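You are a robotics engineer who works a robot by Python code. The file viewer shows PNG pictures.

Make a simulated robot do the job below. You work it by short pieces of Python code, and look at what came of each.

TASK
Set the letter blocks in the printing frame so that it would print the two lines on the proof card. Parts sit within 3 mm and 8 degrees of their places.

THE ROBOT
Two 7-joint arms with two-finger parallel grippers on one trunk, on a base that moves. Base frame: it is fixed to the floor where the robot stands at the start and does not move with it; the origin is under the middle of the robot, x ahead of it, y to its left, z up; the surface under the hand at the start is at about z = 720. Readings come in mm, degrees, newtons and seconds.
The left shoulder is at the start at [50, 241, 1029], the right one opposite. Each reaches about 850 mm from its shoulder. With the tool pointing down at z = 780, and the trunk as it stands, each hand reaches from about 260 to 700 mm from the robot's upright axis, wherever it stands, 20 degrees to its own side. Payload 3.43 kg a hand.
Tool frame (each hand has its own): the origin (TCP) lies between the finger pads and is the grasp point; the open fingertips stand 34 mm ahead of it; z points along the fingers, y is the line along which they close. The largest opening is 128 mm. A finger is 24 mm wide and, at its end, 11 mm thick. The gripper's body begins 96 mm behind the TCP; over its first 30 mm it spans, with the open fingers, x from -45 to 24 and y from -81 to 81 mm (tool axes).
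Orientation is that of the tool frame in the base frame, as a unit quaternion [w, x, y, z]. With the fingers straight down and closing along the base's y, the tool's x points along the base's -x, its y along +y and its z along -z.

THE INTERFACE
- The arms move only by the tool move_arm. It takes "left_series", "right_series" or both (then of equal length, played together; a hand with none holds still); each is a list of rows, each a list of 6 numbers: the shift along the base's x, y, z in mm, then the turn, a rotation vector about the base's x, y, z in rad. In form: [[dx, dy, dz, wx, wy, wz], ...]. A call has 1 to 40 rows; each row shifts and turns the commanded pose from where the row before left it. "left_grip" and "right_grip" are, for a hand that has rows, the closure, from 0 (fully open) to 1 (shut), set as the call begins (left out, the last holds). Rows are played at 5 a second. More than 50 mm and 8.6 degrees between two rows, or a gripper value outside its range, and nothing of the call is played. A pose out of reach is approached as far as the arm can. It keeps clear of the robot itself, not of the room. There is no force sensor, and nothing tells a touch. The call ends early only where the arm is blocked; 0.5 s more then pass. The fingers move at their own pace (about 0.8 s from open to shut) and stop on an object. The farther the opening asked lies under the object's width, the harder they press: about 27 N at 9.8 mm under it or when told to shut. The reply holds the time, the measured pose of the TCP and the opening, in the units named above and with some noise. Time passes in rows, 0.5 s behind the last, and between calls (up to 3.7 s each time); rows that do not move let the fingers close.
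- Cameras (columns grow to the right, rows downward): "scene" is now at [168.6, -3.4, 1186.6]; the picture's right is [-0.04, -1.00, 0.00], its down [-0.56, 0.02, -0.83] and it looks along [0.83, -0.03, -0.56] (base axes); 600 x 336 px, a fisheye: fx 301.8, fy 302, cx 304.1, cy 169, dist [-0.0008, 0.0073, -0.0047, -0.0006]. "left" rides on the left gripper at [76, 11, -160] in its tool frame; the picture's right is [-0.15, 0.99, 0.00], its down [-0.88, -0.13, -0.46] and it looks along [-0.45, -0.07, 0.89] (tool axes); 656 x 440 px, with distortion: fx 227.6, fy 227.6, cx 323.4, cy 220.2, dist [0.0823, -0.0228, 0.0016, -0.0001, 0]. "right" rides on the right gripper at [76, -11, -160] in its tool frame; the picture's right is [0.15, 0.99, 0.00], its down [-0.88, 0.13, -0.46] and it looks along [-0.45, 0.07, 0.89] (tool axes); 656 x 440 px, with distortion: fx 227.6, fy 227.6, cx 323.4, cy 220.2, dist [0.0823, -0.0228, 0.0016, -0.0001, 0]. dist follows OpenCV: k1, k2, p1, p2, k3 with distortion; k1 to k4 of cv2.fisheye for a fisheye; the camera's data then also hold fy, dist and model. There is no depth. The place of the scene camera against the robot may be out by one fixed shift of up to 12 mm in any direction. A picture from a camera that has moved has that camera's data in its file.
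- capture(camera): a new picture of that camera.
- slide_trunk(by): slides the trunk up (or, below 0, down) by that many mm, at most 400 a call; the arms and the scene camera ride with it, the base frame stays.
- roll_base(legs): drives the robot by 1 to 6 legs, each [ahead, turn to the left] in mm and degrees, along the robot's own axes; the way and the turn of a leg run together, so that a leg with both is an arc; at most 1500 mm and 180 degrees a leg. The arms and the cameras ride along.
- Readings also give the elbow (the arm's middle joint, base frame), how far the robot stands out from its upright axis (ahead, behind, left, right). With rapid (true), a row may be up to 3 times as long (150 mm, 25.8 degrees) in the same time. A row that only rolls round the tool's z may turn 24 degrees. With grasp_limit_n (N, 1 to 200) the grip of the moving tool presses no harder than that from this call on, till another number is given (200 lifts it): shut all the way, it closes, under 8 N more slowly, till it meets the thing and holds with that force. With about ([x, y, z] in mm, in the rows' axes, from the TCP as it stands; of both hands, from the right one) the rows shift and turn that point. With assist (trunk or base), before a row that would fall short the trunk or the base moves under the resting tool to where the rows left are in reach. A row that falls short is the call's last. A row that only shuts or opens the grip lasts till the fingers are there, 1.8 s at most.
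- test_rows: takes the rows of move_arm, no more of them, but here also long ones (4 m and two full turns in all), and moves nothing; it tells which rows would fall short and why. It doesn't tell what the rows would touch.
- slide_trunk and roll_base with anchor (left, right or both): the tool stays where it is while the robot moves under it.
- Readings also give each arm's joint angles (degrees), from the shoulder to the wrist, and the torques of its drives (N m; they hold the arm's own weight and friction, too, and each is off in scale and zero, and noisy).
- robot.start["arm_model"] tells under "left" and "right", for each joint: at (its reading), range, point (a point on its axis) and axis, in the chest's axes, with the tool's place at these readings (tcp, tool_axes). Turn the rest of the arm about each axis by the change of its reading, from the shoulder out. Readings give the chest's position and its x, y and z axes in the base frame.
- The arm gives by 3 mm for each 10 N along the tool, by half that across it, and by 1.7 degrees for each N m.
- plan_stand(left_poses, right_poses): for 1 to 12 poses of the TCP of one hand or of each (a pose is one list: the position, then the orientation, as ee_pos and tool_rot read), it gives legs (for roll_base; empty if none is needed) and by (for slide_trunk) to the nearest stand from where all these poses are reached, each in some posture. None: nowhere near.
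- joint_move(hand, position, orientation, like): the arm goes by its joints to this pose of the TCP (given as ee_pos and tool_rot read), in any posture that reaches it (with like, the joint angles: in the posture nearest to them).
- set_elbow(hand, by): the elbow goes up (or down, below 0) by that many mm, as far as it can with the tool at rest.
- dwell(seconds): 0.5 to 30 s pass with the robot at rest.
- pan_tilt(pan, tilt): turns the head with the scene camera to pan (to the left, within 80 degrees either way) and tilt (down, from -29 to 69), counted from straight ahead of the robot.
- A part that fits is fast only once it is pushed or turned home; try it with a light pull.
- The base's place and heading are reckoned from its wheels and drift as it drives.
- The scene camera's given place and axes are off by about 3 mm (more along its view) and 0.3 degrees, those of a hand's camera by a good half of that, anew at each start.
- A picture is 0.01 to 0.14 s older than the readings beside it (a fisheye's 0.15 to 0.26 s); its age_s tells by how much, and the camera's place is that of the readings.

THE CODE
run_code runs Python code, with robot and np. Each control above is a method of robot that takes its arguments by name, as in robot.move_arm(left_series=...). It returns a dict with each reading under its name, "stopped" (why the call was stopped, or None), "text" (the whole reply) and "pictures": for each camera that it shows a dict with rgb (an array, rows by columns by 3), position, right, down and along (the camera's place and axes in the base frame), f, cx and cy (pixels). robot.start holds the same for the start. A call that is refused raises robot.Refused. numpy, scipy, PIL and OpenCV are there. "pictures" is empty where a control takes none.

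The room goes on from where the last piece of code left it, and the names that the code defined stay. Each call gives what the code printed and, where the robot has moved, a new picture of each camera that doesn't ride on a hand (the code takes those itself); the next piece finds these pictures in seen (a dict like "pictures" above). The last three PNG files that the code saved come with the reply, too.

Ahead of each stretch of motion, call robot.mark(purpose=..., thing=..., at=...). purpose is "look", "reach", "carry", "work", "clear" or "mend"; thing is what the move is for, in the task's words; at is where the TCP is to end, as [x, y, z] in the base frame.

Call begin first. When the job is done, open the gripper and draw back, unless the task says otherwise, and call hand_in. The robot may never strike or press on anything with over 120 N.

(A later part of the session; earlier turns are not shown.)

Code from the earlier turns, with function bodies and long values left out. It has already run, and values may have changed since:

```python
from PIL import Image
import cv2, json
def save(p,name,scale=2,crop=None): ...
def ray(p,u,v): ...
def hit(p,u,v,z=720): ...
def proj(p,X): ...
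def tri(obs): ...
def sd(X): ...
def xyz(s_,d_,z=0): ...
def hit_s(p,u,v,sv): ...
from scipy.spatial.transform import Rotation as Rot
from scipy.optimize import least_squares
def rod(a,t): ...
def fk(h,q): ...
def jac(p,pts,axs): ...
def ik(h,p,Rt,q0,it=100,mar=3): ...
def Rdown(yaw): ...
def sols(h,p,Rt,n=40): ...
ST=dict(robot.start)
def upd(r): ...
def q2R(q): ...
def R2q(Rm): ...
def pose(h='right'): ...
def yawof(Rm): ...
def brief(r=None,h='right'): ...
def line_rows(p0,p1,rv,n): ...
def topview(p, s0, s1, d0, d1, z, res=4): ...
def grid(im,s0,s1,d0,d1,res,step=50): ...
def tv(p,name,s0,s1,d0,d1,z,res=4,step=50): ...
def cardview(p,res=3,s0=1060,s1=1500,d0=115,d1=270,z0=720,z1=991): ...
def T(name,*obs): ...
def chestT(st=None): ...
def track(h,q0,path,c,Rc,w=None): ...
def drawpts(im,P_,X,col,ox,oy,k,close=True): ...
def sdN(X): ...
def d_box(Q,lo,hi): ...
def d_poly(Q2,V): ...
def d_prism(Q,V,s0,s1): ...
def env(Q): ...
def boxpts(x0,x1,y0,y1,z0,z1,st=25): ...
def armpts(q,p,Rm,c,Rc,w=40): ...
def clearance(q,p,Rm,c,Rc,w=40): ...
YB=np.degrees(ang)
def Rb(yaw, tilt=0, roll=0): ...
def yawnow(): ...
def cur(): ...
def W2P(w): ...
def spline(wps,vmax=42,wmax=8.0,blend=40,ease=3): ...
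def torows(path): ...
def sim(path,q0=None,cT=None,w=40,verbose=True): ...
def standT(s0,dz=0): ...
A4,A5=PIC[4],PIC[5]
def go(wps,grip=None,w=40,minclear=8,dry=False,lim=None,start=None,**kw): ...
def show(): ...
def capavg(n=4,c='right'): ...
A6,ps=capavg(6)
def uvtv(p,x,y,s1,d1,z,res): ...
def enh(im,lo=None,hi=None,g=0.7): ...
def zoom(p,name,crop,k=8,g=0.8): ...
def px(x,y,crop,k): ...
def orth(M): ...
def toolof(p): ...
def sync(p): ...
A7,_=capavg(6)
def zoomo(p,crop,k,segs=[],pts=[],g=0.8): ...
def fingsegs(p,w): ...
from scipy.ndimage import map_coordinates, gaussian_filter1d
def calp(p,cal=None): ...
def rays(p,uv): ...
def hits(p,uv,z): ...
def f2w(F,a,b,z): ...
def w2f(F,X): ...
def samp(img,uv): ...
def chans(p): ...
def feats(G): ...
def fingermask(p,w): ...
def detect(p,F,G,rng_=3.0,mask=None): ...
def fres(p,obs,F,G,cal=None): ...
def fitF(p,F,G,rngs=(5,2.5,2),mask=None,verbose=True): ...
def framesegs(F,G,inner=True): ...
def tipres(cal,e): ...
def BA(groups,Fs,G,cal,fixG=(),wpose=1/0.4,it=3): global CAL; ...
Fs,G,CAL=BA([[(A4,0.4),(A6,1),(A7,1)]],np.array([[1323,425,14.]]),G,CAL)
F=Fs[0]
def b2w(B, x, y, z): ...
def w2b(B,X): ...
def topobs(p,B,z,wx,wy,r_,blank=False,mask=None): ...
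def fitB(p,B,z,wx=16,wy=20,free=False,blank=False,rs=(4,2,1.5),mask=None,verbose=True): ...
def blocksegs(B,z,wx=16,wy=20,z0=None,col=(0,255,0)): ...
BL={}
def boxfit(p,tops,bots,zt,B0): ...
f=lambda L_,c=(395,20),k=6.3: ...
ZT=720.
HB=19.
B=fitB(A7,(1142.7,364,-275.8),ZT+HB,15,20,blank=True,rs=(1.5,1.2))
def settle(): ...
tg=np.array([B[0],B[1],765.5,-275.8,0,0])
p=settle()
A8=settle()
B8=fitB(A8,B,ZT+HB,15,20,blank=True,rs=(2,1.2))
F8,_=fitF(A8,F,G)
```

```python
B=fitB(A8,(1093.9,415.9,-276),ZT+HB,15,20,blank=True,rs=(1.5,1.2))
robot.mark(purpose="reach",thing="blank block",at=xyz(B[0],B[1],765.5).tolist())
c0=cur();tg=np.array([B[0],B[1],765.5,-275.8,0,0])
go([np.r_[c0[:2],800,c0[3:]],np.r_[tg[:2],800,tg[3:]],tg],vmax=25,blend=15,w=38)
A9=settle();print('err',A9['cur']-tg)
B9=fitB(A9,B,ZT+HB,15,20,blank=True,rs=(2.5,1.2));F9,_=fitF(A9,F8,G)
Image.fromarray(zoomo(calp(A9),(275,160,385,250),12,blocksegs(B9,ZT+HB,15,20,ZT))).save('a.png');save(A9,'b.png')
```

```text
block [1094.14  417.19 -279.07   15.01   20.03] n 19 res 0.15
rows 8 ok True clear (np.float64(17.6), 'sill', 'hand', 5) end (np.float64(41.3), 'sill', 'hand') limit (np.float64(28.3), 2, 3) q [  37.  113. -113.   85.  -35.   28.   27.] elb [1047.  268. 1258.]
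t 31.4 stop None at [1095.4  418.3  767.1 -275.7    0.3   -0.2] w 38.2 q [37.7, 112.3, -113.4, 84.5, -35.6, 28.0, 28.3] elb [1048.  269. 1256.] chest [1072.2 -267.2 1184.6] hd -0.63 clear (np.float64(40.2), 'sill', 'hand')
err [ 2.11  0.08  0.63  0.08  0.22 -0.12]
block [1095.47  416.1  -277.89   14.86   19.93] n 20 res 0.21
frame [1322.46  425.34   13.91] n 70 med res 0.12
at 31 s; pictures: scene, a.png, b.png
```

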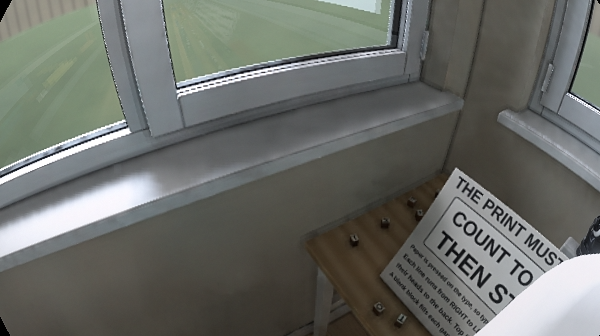

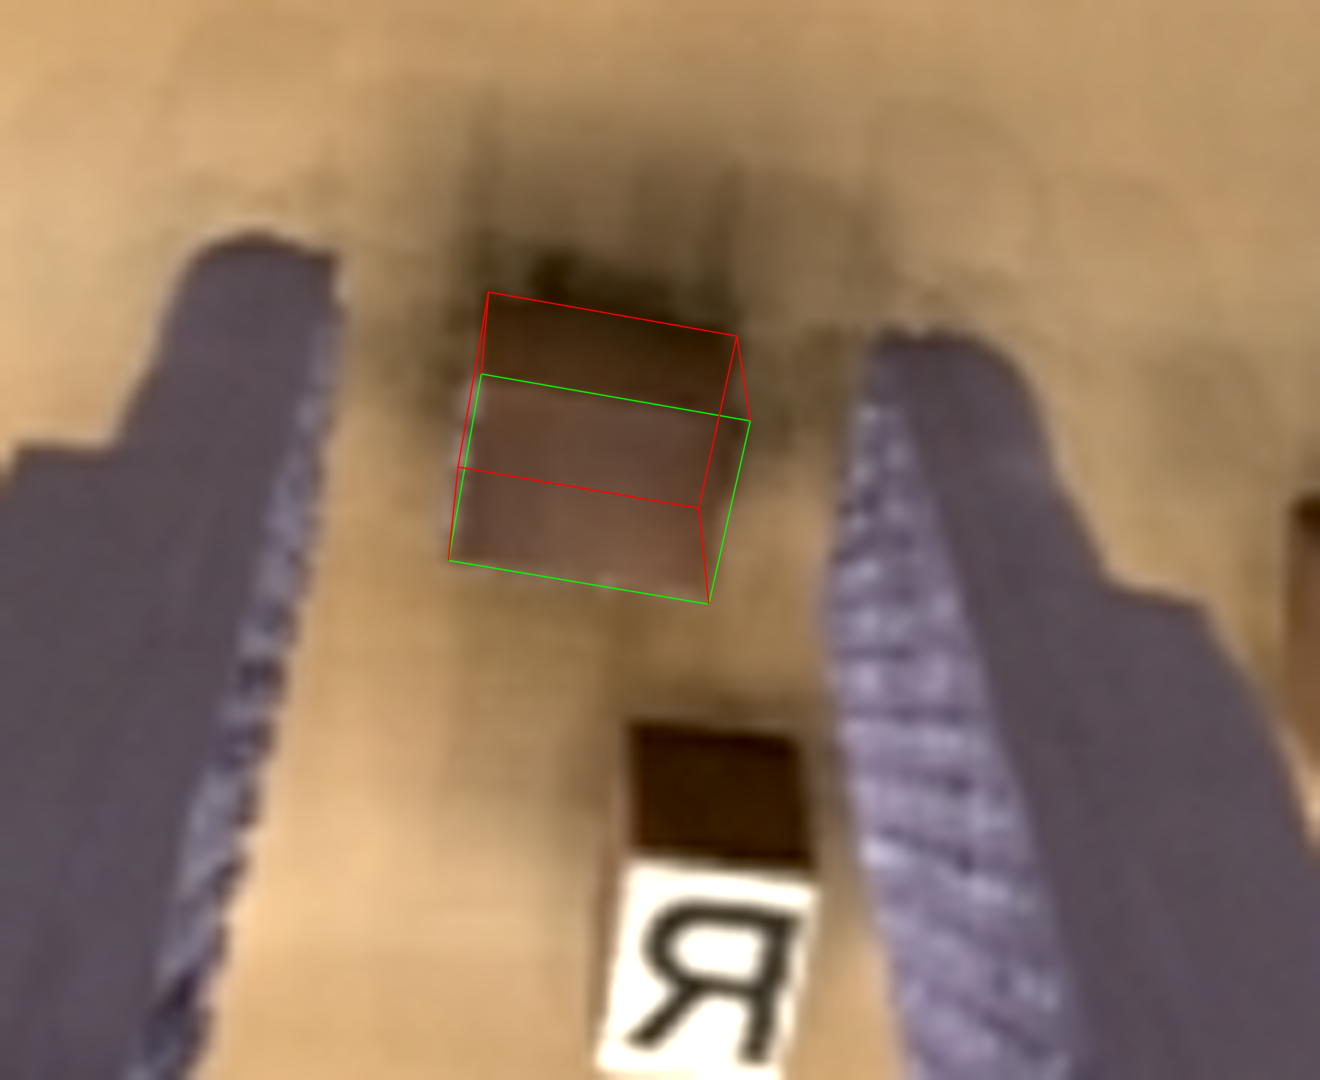

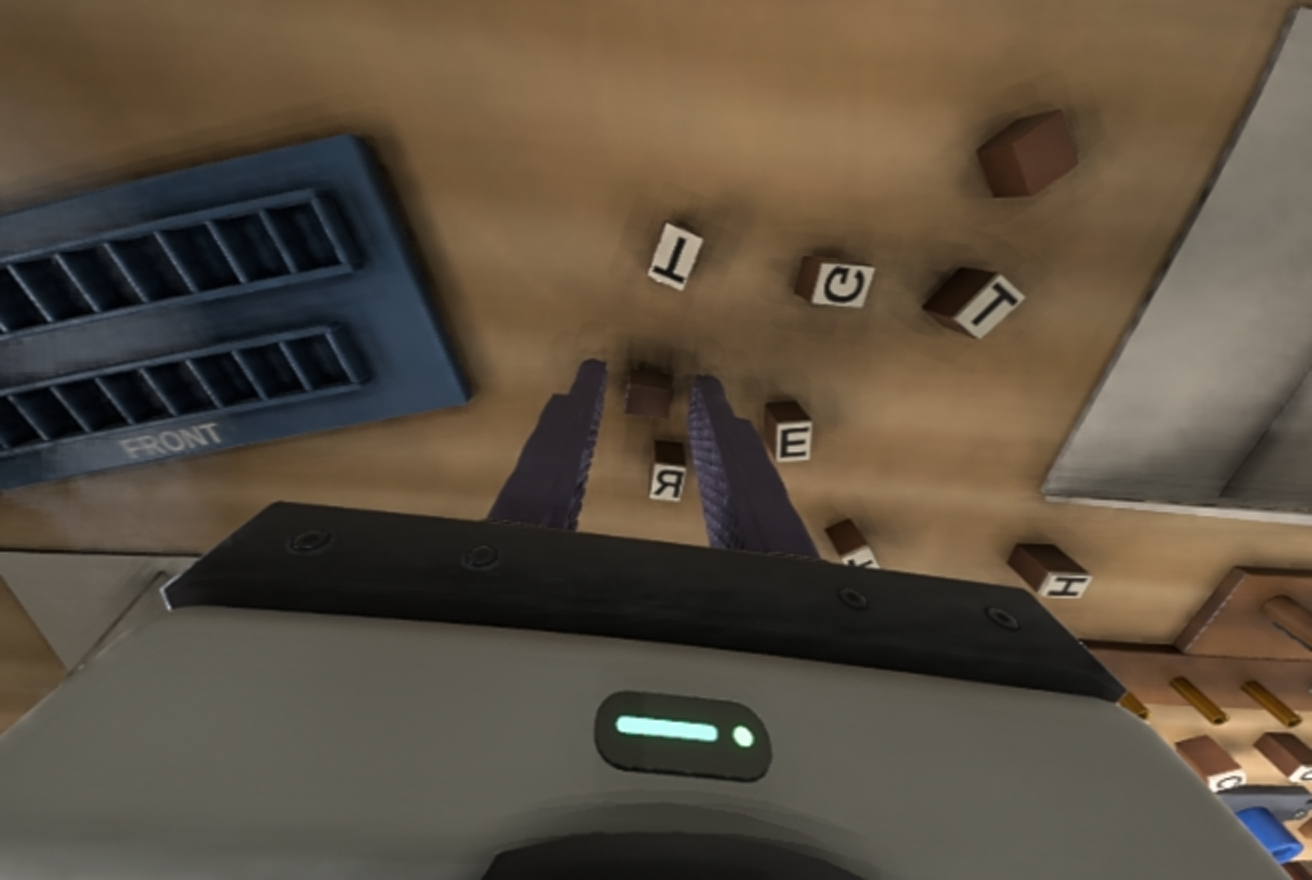

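```python
def grip(w,lim=None):
    a=dict(right_series=[[0,0,0,0,0,0]],right_grip=float(1-w/128))
    if lim: a['grasp_limit_n']=lim
    r=upd(robot.move_arm(**a));print('grip t',ST['t'],'w',ST['right_gripper_width'],ST['stopped']);return r
grip(0,12)
A10=settle();print(A10['cur'])
def tsegs(p,x,y,zb,h,wx=15,wy=20,ang_=(0,0,0)):
    t,Rt=p['tool'];Rm=Rot.from_rotvec(np.radians(ang_)).as_matrix();c=np.array([x,y,zb])
    xs=np.array([-1,1,1,-1,-1])*wx/2;ys=np.array([-1,-1,1,1,-1])*wy/2
    f=lambda X:t+(c+np.array(X)@Rm.T)@Rt.T
    out=[(f(np.c_[xs,ys,np.full(5,-h)]),(0,255,0)),(f([(wx/2,-wy/2,-h),(wx/2,-wy/2,0),(wx/2,wy/2,0),(wx/2,wy/2,-h)]),(255,0,0))]
    return out
Image.fromarray(np.hstack([zoomo(calp(A10),(298,170,353,225),13,[],g=.6),zoomo(calp(A10),(298,170,353,225),13,tsegs(A10,-1.2,0,46.1,19),g=.6)])).save('a.png')
```

```text
grip t 32.9 w 19.6 None
[1096.23  417.32  766.11 -275.72    0.24   -0.12]
at 33 s; pictures: scene, a.png
```

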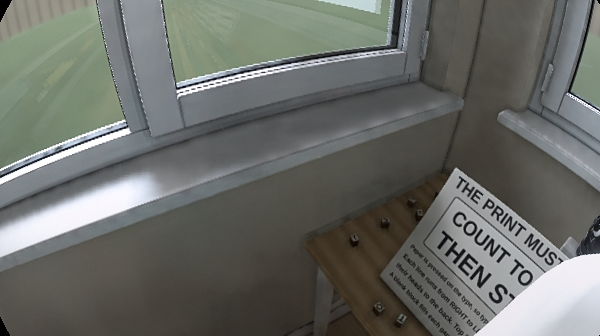

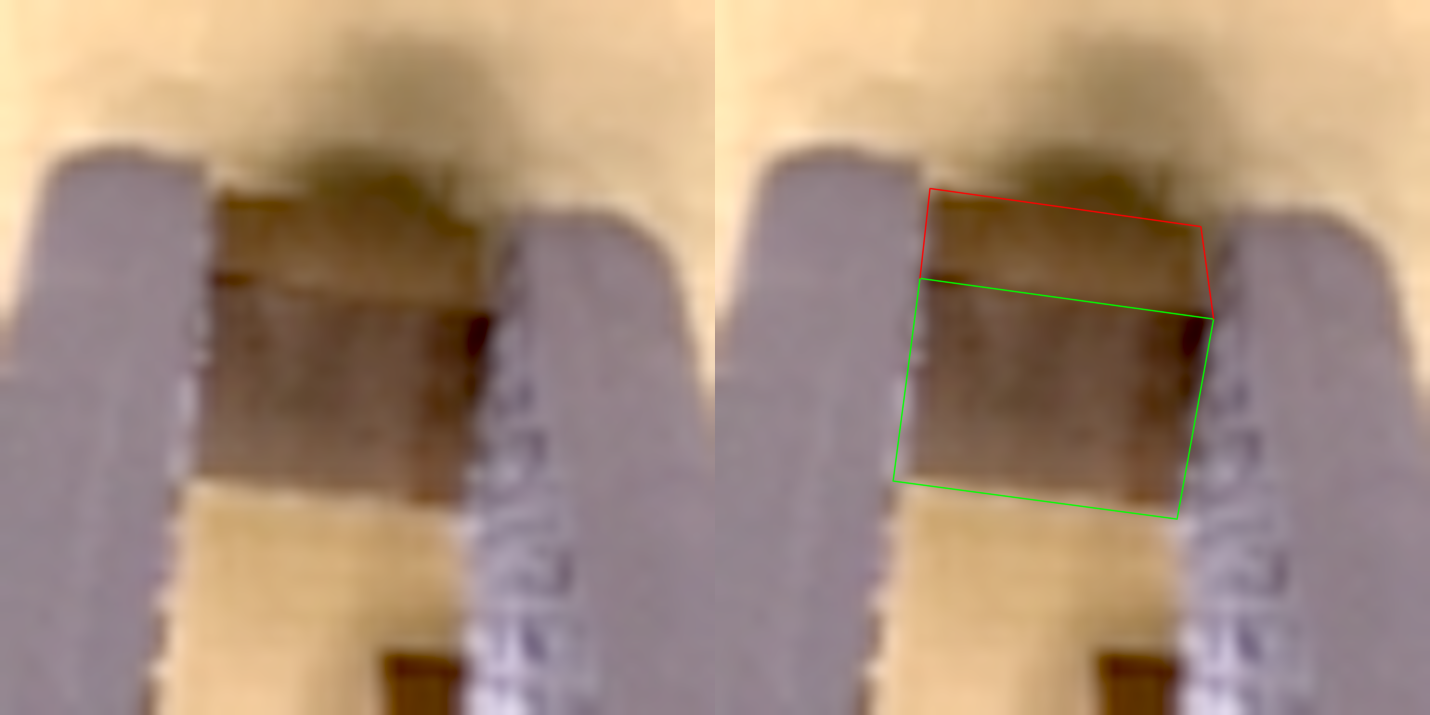

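```python
def cellab(c): return ((int(c[1:])-5.5)*G[2],G[3]) if c[0]=='b' else ((int(c[1:])-4.5)*G[2],G[4])
PLACED={}
HELD=dict(x=-1.0,y=-0.2,zb=46.1,h=19.,tilt=0.,blank=True)
def heldvec(H=None): H=H or HELD;return np.array([H['x'],H['y'],H['zb']])
def tcp_for(F,c,yaw,zb,H=None):
    H=H or HELD;a,b=cellab(c);X=f2w(F,a,b,zb);Rm=Rb(yaw,-H['tilt'])
    return np.r_[sd(X-Rm@heldvec(H)),yaw,-H['tilt'],0]
F=F9.copy()
tg=tcp_for(F,'b5',-180+F[2],G[0]+4.5);print(tg)
robot.mark(purpose="carry",thing="blank block into the back row's first gap",at=xyz(*tcp_for(F,'b5',-180+F[2],G[1])[:3]).tolist())
c0=cur()
go([np.r_[c0[:2],797,c0[3:]],np.r_[1200,420,800,-215,0,0],np.r_[tg[:2],803,tg[3:]],tg],blend=25,w=20)
A11=settle();print(A11['cur']-tg);save(A11,'a.png')
```

```text
[1319.83  451.01  790.16 -166.09   -0.      0.  ]
rows 17 ok True clear (np.float64(15.9), 'sill', 'hand', 3) end (np.float64(24.4), 'sill', 'wrist') limit (np.float64(30.3), 2, 2) q [ 44.  92. -82.  63. -69.  57. -50.] elb [1123.  285. 1181.]
t 36.8 stop None at [1318.4  452.7  792.2 -166.4   -0.1   -0.2] w 19.6 q [42.3, 92.6, -80.4, 63.1, -68.7, 57.6, -49.7] elb [1121.  287. 1181.] chest [1072.2 -267.2 1184.9] hd -0.63 clear (np.float64(23.7), 'sill', 'wrist')
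[-2.56  2.89  0.56 -0.37 -0.08 -0.07]
at 37 s; pictures: scene, a.png
```

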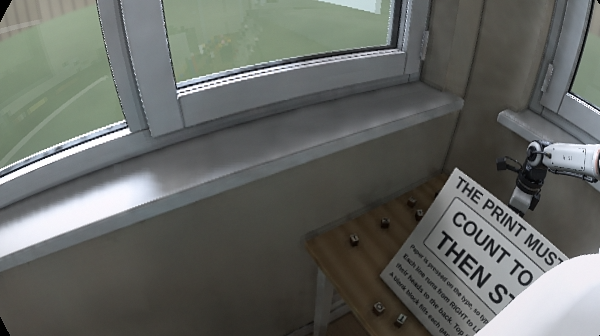

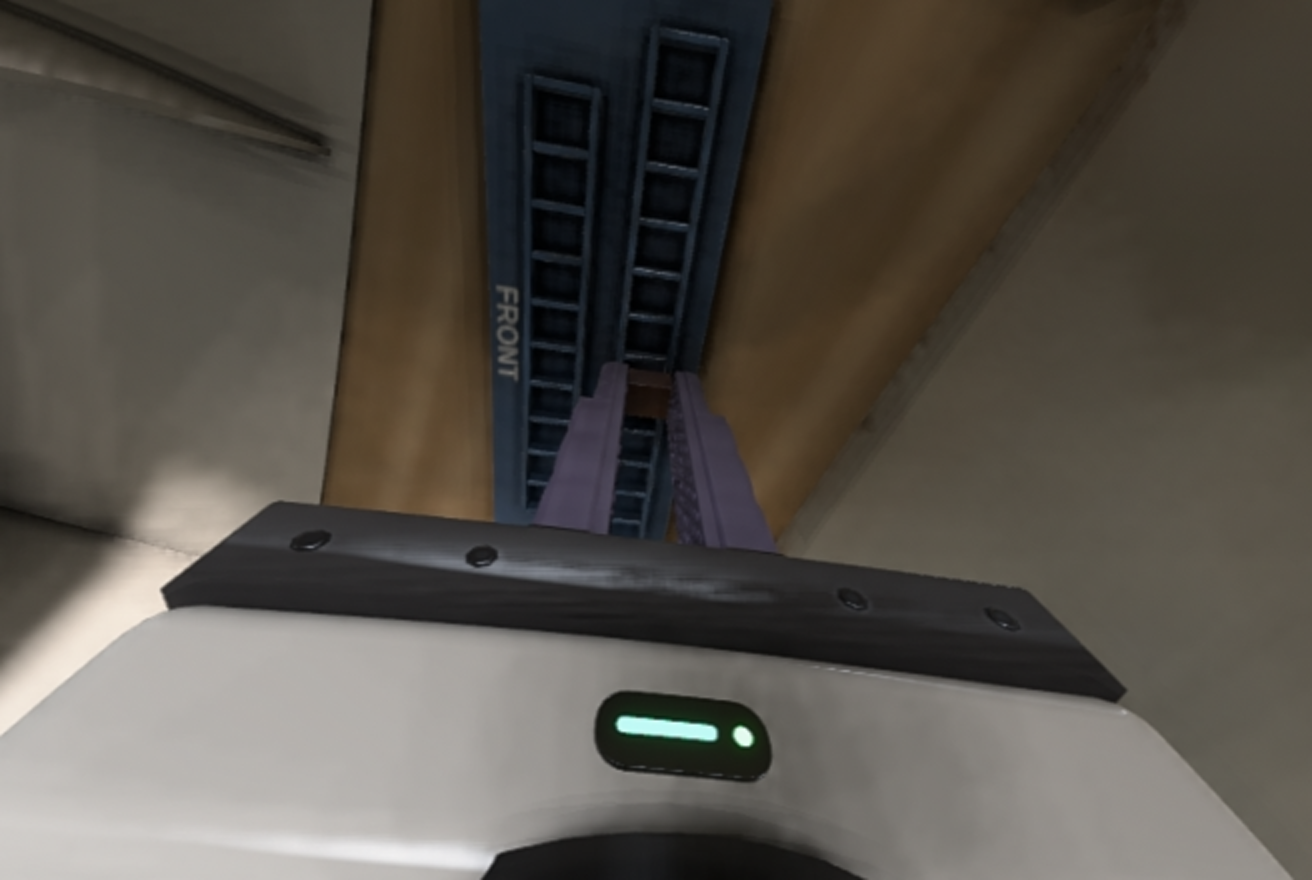

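```python
def fullmask(p,F,held=True):
    m=fingermask(p,p['st']['right_gripper_width']);q=calp(p);t,Rt=p['tool']
    if held and HELD:
        H=HELD;X=boxpts(H['x']-10,H['x']+10,-12,12,H['zb']-H['h']-1,H['zb']+1,500)
        cv2.fillConvexPoly(m,cv2.convexHull(proj(q,t+X@Rt.T).astype(np.int32)),1)
    for c,h in PLACED.items():
        a,b=cellab(c);X=boxpts(a-8,a+8,b-10,b+10,G[0]+1.5,G[1]+h+.5,500);uv=proj(q,f2w(F,X[:,0],X[:,1],X[:,2]))
        if uv.min()>-2000: cv2.fillConvexPoly(m,cv2.convexHull(uv.astype(np.int32)),1)
    return m
A8['mask']=fullmask(A8,F,False);A9['mask']=fullmask(A9,F);A11['mask']=fullmask(A11,F)
Fs,G,CAL=BA([[(A4,0.3),(A6,1),(A7,1),(A8,1),(A9,1),(A11,1)]],np.array([F]),G,CAL,wpose=1/1.0)
def locate(p,F0,held=True,rngs=(5,2.5,2),verbose=True):
    mask=fullmask(p,F0,held);F_,obs=fitF(p,F0,G,rngs[:1],mask=mask,verbose=False)
    mask=fullmask(p,F_,held);p['mask']=mask;F_,obs=fitF(p,F_,G,rngs[1:],mask=mask,verbose=False)
    t,Rt=p['tool'];piv=t+Rt@np.array([0,0,50.])
    def mod(x):
        dR=Rot.from_rotvec(np.radians([x[4],x[5],0])).as_matrix();return dict(p,tool=(piv+dR@(t-piv)+[0,0,x[3]],dR@Rt))
    so=least_squares(lambda x:np.r_[fres(mod(x),obs,x[:3],G),x[3]/0.7*0.25,x[4:]/0.12*0.25],np.r_[F_,0,0,0],loss='soft_l1',f_scale=0.25)
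    x=so.x;p['F']=x[:3];p['tool2']=mod(x)['tool'];p['obs']=obs
    fs=feats(G);nax=np.bincount([fs[int(k)][1] for k in obs[:,0]],minlength=2)
    if verbose: print('frame',x[:3],'dz,tilts',x[3:],'(3dof',F_,') n',nax,'res',np.median(abs(so.fun)).round(2))
    return x[:3]
def edge_t(p,axis,pos,span,z,r_=2.0,mode='abs'):
    # edge of the held block at tool coordinate axis=pos, averaged over span of the other coordinate, on plane z (tool)
    q=calp(dict(p,tool=(np.zeros(3),np.eye(3))));ch=chans(p);tt=np.arange(-r_-1,r_+1.01,0.1)
    T_,L_=np.meshgrid(pos+tt,np.linspace(*span,15));X=np.stack([T_,L_,np.full_like(T_,z)] if axis==0 else [L_,T_,np.full_like(T_,z)],-1)
    uv=proj(q,X.reshape(-1,3));pr=np.array([samp(c,uv).reshape(T_.shape).mean(0) for c in ch['rgb']])
    g=gaussian_filter1d(pr,2,order=1,mode='nearest',axis=1)
    sc={'abs':np.sqrt((g**2).sum(0)),'b+':g[2],'b-':-g[2],'rb+':g[0]-g[2],'rb-':g[2]-g[0]}[mode]
    j=10+sc[10:-10].argmax();return pos+tt[j],sc[j]*10
def inhand(p,H=None,verbose=True):
    H=H or HELD;zt=H['zb']-H['h'];bl=H['blank']
    xf,s1=edge_t(p,0,H['x']-7.5,(-7,7),zt,2,'abs' if bl else 'b+')
    xn,s2=edge_t(p,0,H['x']+7.5,(-7,7),zt,2,'abs' if bl else 'b-')
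    xb,s3=edge_t(p,0,H['x']+7.5,(-7,7),H['zb'],1.5,'rb-')
    yl,s4=edge_t(p,1,-10,(H['x']-6,H['x']+6),zt,1.2,'abs' if bl else 'b+');yr,s5=edge_t(p,1,10,(H['x']-6,H['x']+6),zt,1.2,'abs' if bl else 'b-')
    if verbose: print('in hand: x by far top %.2f (%.0f) near top %.2f (%.0f) foot %.2f (%.0f); y %.2f %.2f (%.0f %.0f)'%(xf+7.5,s1,xn-7.5,s2,xb-7.5,s3,yl,yr,s4,s5))
    return xf+7.5,xn-7.5,xb-7.5,(yl+yr)/2
def blockin(p,H=None):
    H=H or HELD;t,Rt=p['tool2'];Q=w2f(p['F'],t+Rt@heldvec(H))[0]
    dy=(yawof(Rt)-YB-p['F'][2]+90)%180-90
    return Q,dy
def pocketsegs(F,c,col=(0,255,255)):
    a,b=cellab(c);return [(f2w(F,a+np.array([-1,1,1,-1,-1])*8.6,b+np.array([-1,-1,1,1,-1])*10.7,G[0]),col)]
def viewplace(p,c,name='a.png',held=True):
    q=calp(dict(p,tool=p['tool2']));H=HELD
    sg=pocketsegs(p['F'],c)+(tsegs(dict(p,tool=p['tool2']),H['x'],H['y'],H['zb'],H['h'],ang_=(0,H['tilt'],0)) if held else [])
    Image.fromarray(np.hstack([zoomo(q,(290,150,360,235),10,[],g=.65),zoomo(q,(290,150,360,235),10,sg,g=.65)])).save(name)
F=locate(A11,Fs[0]);inhand(A10);inhand(A11);Q,dy=blockin(A11);print(Q,cellab('b5'),dy)
viewplace(A11,'b5');Image.fromarray(zoomo(calp(A11),(220,0,400,270),4,framesegs(F,G),[(o[1:],(255,255,0)) for o in A11['obs']])).save('b.png')
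```

```text
G [738.81 728.8   19.51  24.11 -20.11  12.24 135.04  52.12] +- [0.86 0.9  0.03 0.07 0.06 0.03 0.24 0.12]
cal [-1.89 -0.39 -1.8  -0.13  0.    0.08] [0.34 0.21 0.79 0.03 0.05 0.09] e 1.54
F [[1322.52  425.17   13.96]] dv [[-1.28, -2.04, -0.53], [0.3, -0.34, -0.41], [1.14, -0.08, 0.52], [-1.33, 0.05, -0.42], [1.13, 0.08, -0.21], [-1.49, 0.48, 0.63]] med 0.099 tips [ 0.2  0.1 -0.  -0.   0.4 -0.2 -0.3  0.3 -0.2 -0.3  0.1  0.1 -0.4  0.1]
frame [1320.95  425.61   14.  ] dz,tilts [0.26 0.06 0.01] (3dof [1320.98  425.66   14.03] ) n [27 42] res 0.13
in hand: x by far top -0.80 (25) near top -0.70 (7) foot -2.50 (0); y -9.40 10.00 (25 21)
in hand: x by far top -1.40 (21) near top -1.60 (25) foot -0.60 (5); y -10.20 9.40 (43 12)
[-11.48  26.4  744.88] (np.float64(-9.757036552195338), np.float64(24.108119439699944)) -0.4560837850102075
at 37 s; pictures: a.png, b.png
```

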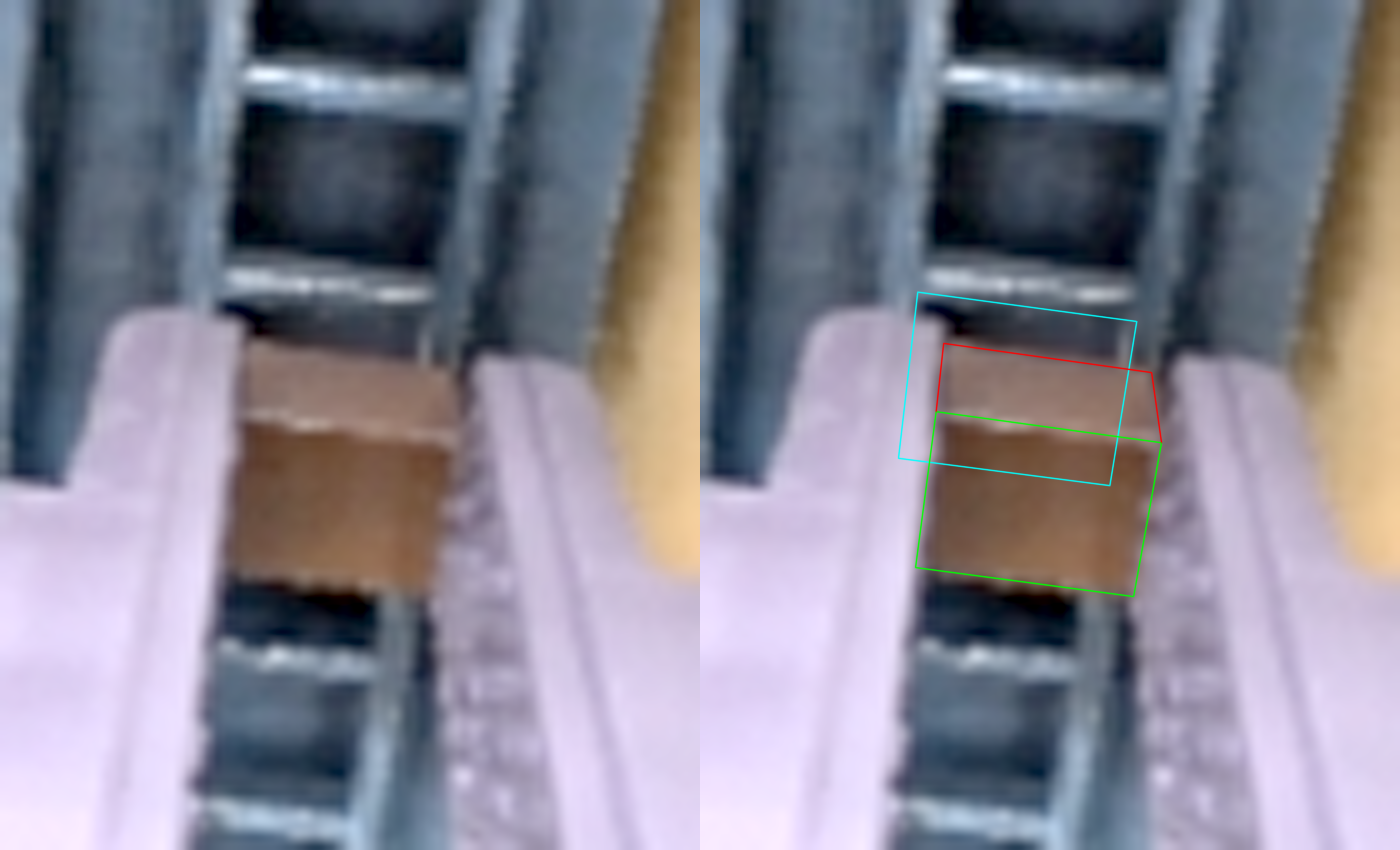

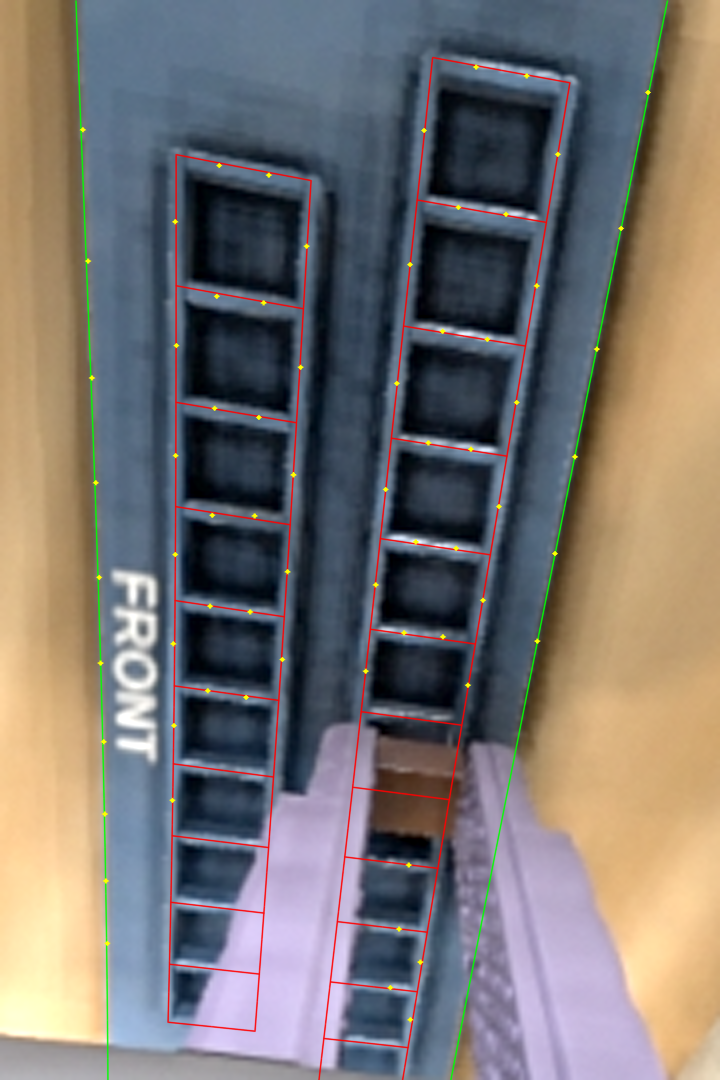

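```python
HELD.update(x=-1.0,y=0.0)
def fdelta(F,da,db,dz):
    return f2w(F,da,db,dz)-f2w(F,0,0,0)
def small(segs,grip=None):
    rows=[]
    for dX,dyaw,n in segs: rows+=[[float(v) for v in np.r_[np.array(dX)/n,0,0,np.radians(dyaw)/n]]]*n
    a=dict(right_series=rows)
    if grip is not None: a['right_grip']=float(1-grip/128)
    r=upd(robot.move_arm(**a))
    if r['stopped']: print('STOPPED',r['stopped'])
    return r
def measure(c,held=True):
    global F
    p=settle();F=locate(p,F,held,rngs=(4,2.5,2));Q,dy=blockin(p);a,b=cellab(c)
    p['err']=np.array([Q[0]-a,Q[1]-b,Q[2]-G[0],dy]);print('ERR a,b,above rim,yaw',p['err'],'reading',p['cur']);return p
Q,dy=blockin(A11);e=np.array([Q[0]-cellab('b5')[0],Q[1]-cellab('b5')[1],Q[2]-G[0],dy]);print(e)
small([(fdelta(F,-e[0],-e[1],2.0-e[2]),-e[3],2)])
p=measure('b5');inhand(p);viewplace(p,'b5');print(ST['right_joint angles'],ST['t'])
```

```text
[-1.73  2.49  6.07 -0.46]
frame [1322.05  424.47   14.08] dz,tilts [ 0.61 -0.06  0.06] (3dof [1322.09  424.53   14.13] ) n [26 39] res 0.16
ERR a,b,above rim,yaw [-0.05 -1.04  1.81  0.03] reading [1319.09  448.91  786.11 -165.89    0.01   -0.1 ]
in hand: x by far top -1.40 (19) near top -1.70 (25) foot 0.00 (4); y -10.20 9.30 (42 14)
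[42.0, 92.5, -80.6, 63.8, -68.8, 56.9, -49.5] 37.7
at 38 s; pictures: scene, a.png
```

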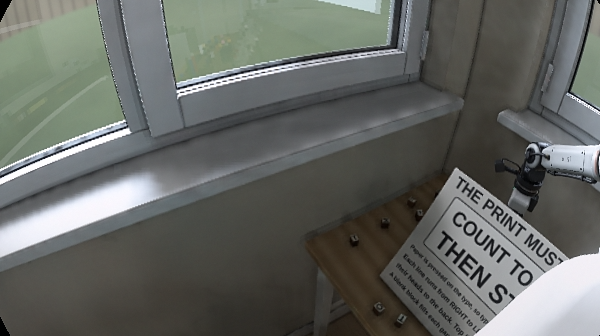

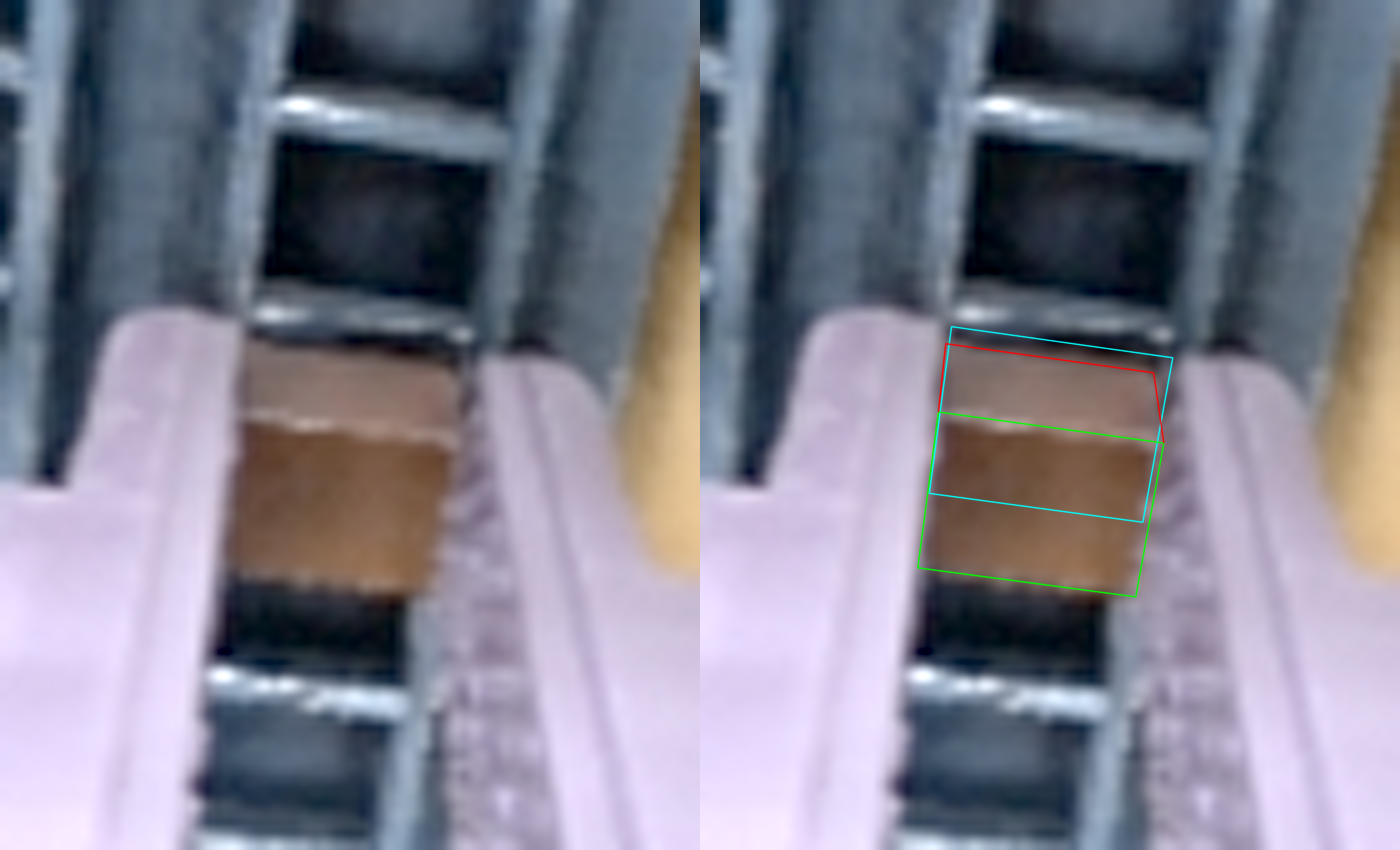

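```python
e=p['err']
small([(fdelta(F,-e[0],-e[1]*0.8,-0.6),0,1)])
p=measure('b5');viewplace(p,'b5');print(ST['right_joint angles'],ST['t'])
```

```text
frame [1322.12  424.49   14.09] dz,tilts [ 0.64 -0.09  0.05] (3dof [1322.17  424.56   14.14] ) n [26 39] res 0.18
ERR a,b,above rim,yaw [-0.03 -1.09  1.77 -0.01] reading [1319.18  448.87  786.03 -165.92   -0.01   -0.11]
[42.0, 92.5, -80.6, 63.8, -68.9, 56.9, -49.5] 38.0
at 38 s; pictures: scene, a.png
```

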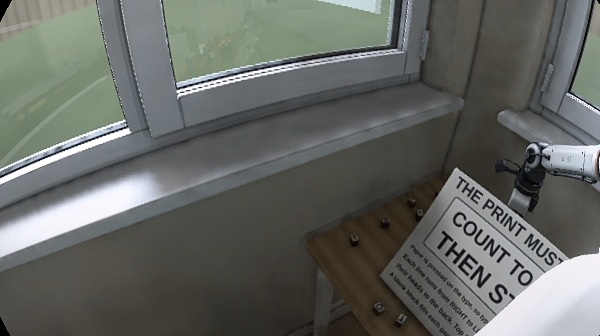

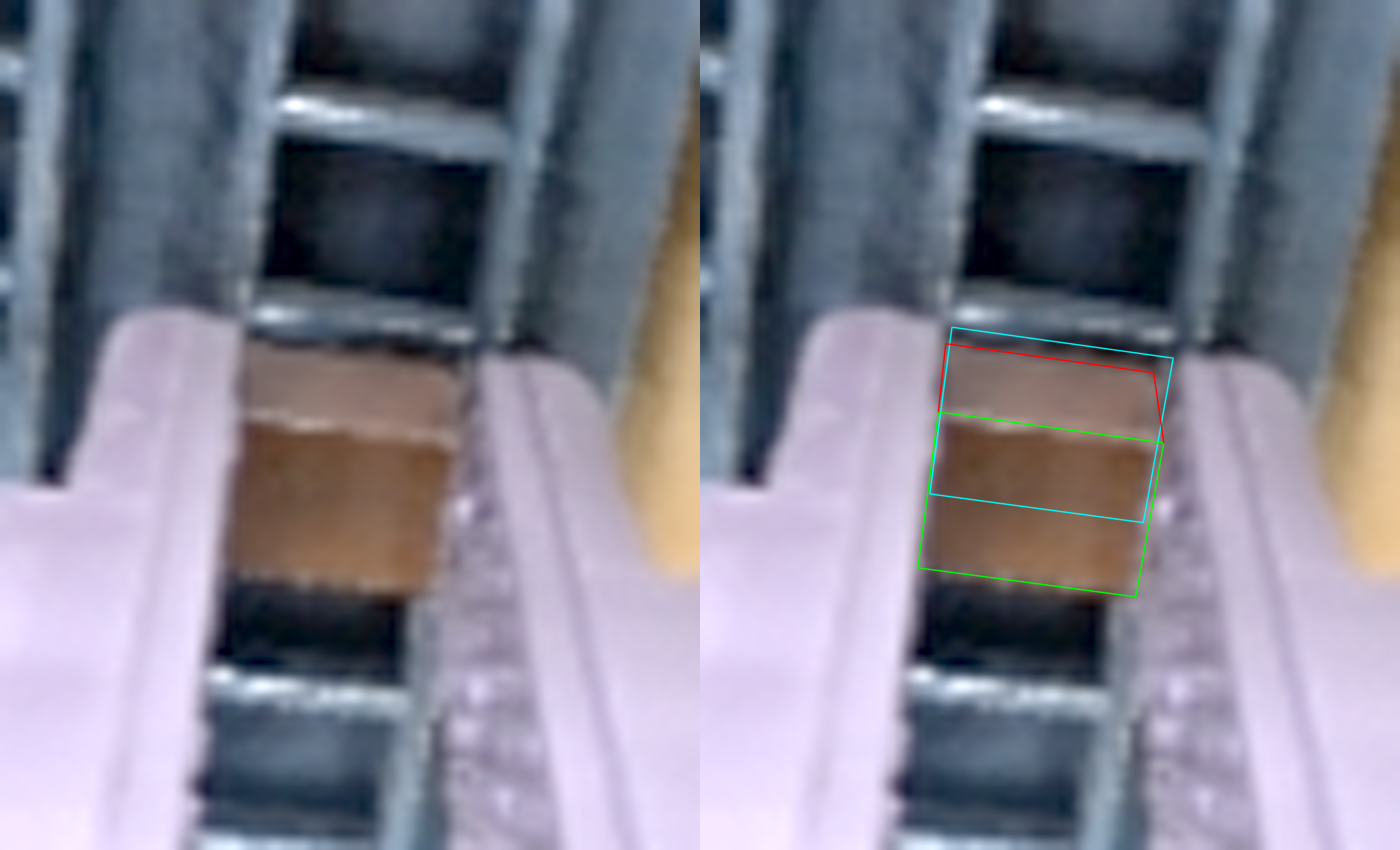

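```python
print(ST['right_joint torques'])
small([(fdelta(F,0,0.1,-4.0),0,2)])
p=measure('b5');inhand(p);viewplace(p,'b5');print(ST['right_joint angles'],ST['t'],ST['right_joint torques'])
```

```text
[3.12, 9.24, 5.21, -2.87, -0.03, 0.01, -0.04]
frame [1321.75  424.89   14.01] dz,tilts [-0.32 -0.03  0.05] (3dof [1321.71  424.85   13.98] ) n [26 40] res 0.19
ERR a,b,above rim,yaw [-0.27 -0.28 -2.72 -0.02] reading [1318.82  450.06  782.51 -166.01   -0.13   -0.15]
in hand: x by far top -1.30 (18) near top -1.70 (22) foot -0.20 (4); y -10.20 9.40 (41 12)
[41.7, 91.8, -80.8, 63.0, -68.5, 56.4, -49.8] 38.9 [3.18, 9.23, 5.14, -2.48, 0.13, -0.07, -0.04]
at 39 s; pictures: scene, a.png
```

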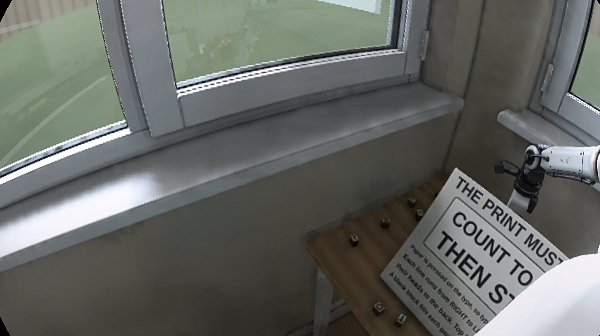

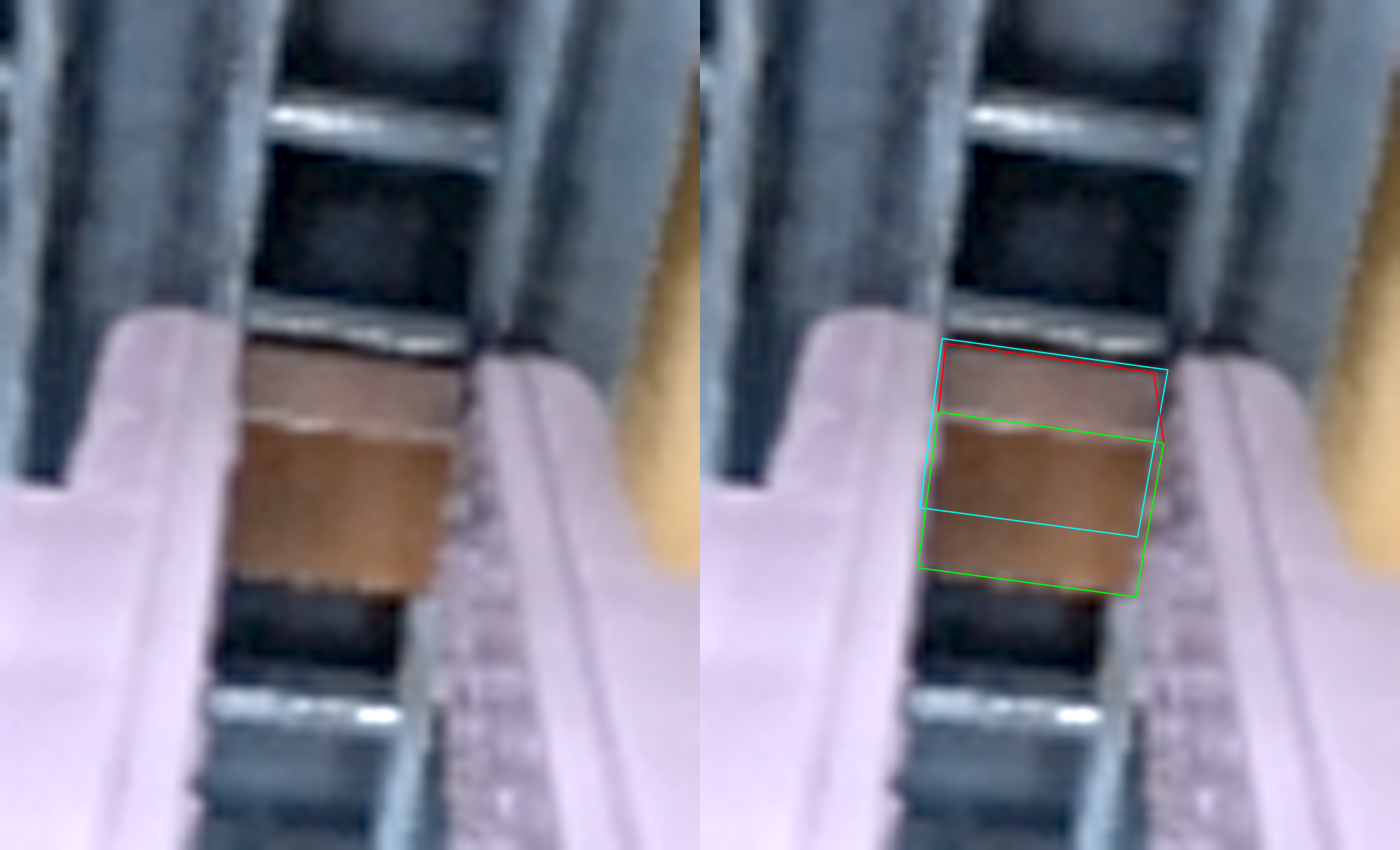

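```python
small([(fdelta(F,0.1,0.1,-8.3),0,3)])
p=measure('b5');inhand(p);viewplace(p,'b5');print(ST['right_joint angles'],ST['t'],ST['right_joint torques'])
```

```text
frame [1323.49  425.2    14.12] dz,tilts [-0.87 -0.07  0.06] (3dof [1323.32  425.06   14.03] ) n [24 38] res 0.15
ERR a,b,above rim,yaw [ -0.76  -0.04 -10.07  -0.09] reading [1320.1   450.64  775.7  -165.97   -0.03   -0.29]
in hand: x by far top -1.50 (18) near top -1.70 (18) foot -2.10 (3); y -10.20 9.50 (41 15)
[41.0, 90.8, -81.3, 61.7, -67.7, 55.6, -50.6] 39.7 [2.69, 8.0, 4.15, -1.97, 0.26, -0.26, -0.04]
at 40 s; pictures: scene, a.png
```

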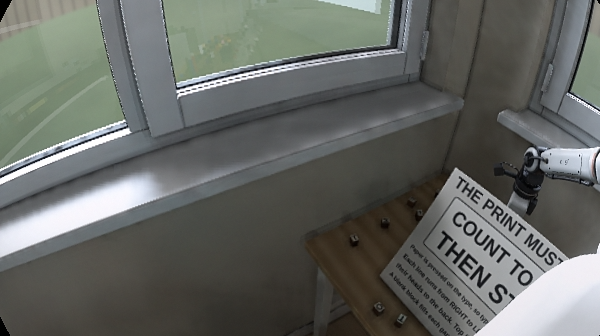

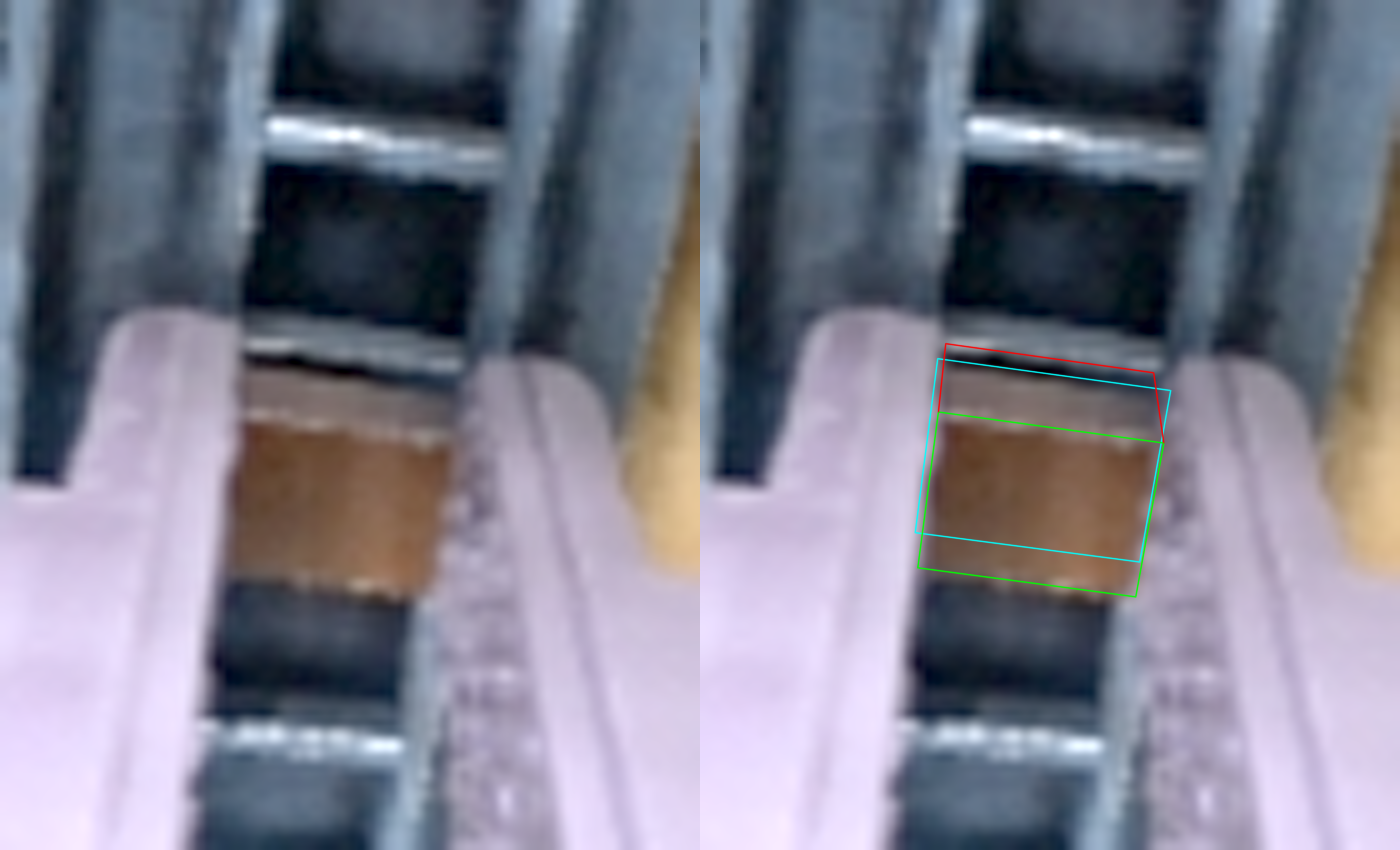

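```python
robot.mark(purpose="work",thing="press the blank home and try it",at=xyz(*p['cur'][:3]).tolist())
small([(fdelta(F,0.2,0,-3.2),0,2)])
p=measure('b5');inhand(p);print(ST['right_joint torques'])
small([(fdelta(F,0,0,6.5),0,3)])
p=measure('b5');inhand(p);print(ST['right_joint torques']);viewplace(p,'b5')
```

```text
frame [1322.01  425.28   14.1 ] dz,tilts [-1.04 -0.02 -0.01] (3dof [1321.89  425.09   13.98] ) n [24 38] res 0.16
ERR a,b,above rim,yaw [ -0.48   0.09 -11.09  -0.18] reading [1319.07  450.88  774.85 -166.08   -0.17   -0.11]
in hand: x by far top -1.90 (18) near top -2.20 (17) foot -2.50 (2); y -10.20 9.70 (36 17)
[2.71, 6.27, 4.2, -2.18, 0.16, -0.62, -0.04]
frame [1322.36  425.21   14.1 ] dz,tilts [-0.06 -0.12  0.03] (3dof [1322.34  425.2    14.09] ) n [24 38] res 0.16
ERR a,b,above rim,yaw [-0.54 -0.04 -9.68 -0.07] reading [1319.4   450.71  775.28 -165.97   -0.27   -0.07]
in hand: x by far top -1.90 (18) near top -2.30 (16) foot -2.50 (3); y -10.30 9.50 (40 12)
[4.6, 8.84, 6.58, -1.8, 0.48, -0.29, -0.02]
at 41 s; pictures: scene, a.png
```

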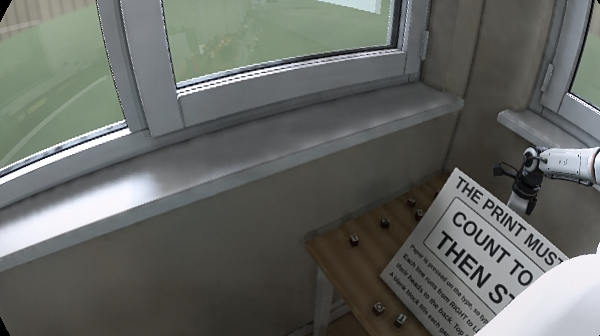

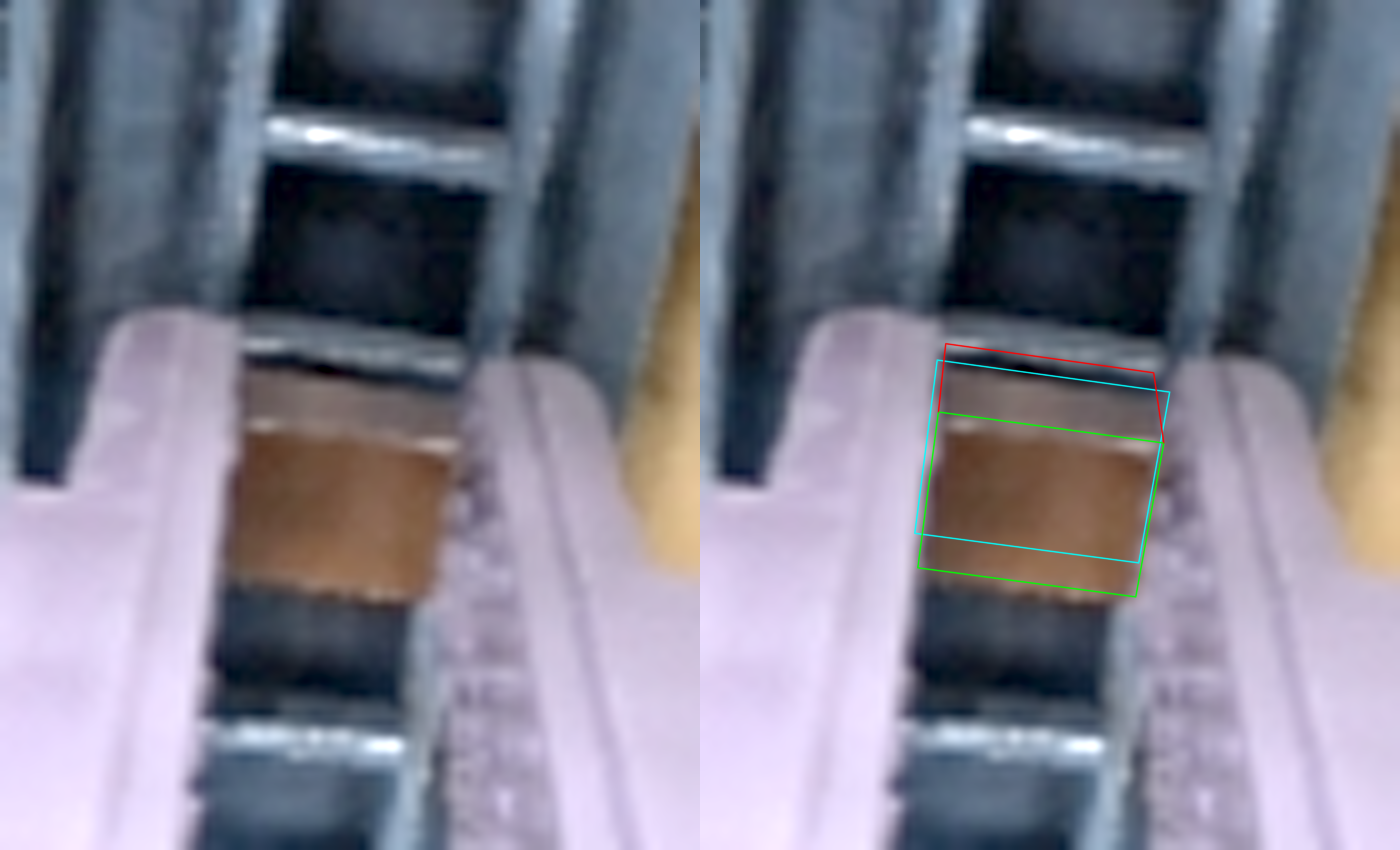

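```python
small([(fdelta(F,0,0,2.5),0,2)])
p=measure('b5');inhand(p);print(ST['right_joint torques']);viewplace(p,'b5')
```

```text
frame [1321.91  425.9    14.06] dz,tilts [-1.32 -0.03  0.02] (3dof [1321.75  425.69   13.92] ) n [25 41] res 0.18
ERR a,b,above rim,yaw [-0.52 -0.15 -6.43 -0.07] reading [1318.89  451.33  779.79 -166.02   -0.21   -0.04]
in hand: x by far top -2.00 (12) near top -2.20 (18) foot -1.10 (3); y -10.30 9.30 (41 15)
[4.31, 8.34, 6.13, -2.91, 0.4, -0.31, -0.09]
at 42 s; pictures: scene, a.png
```

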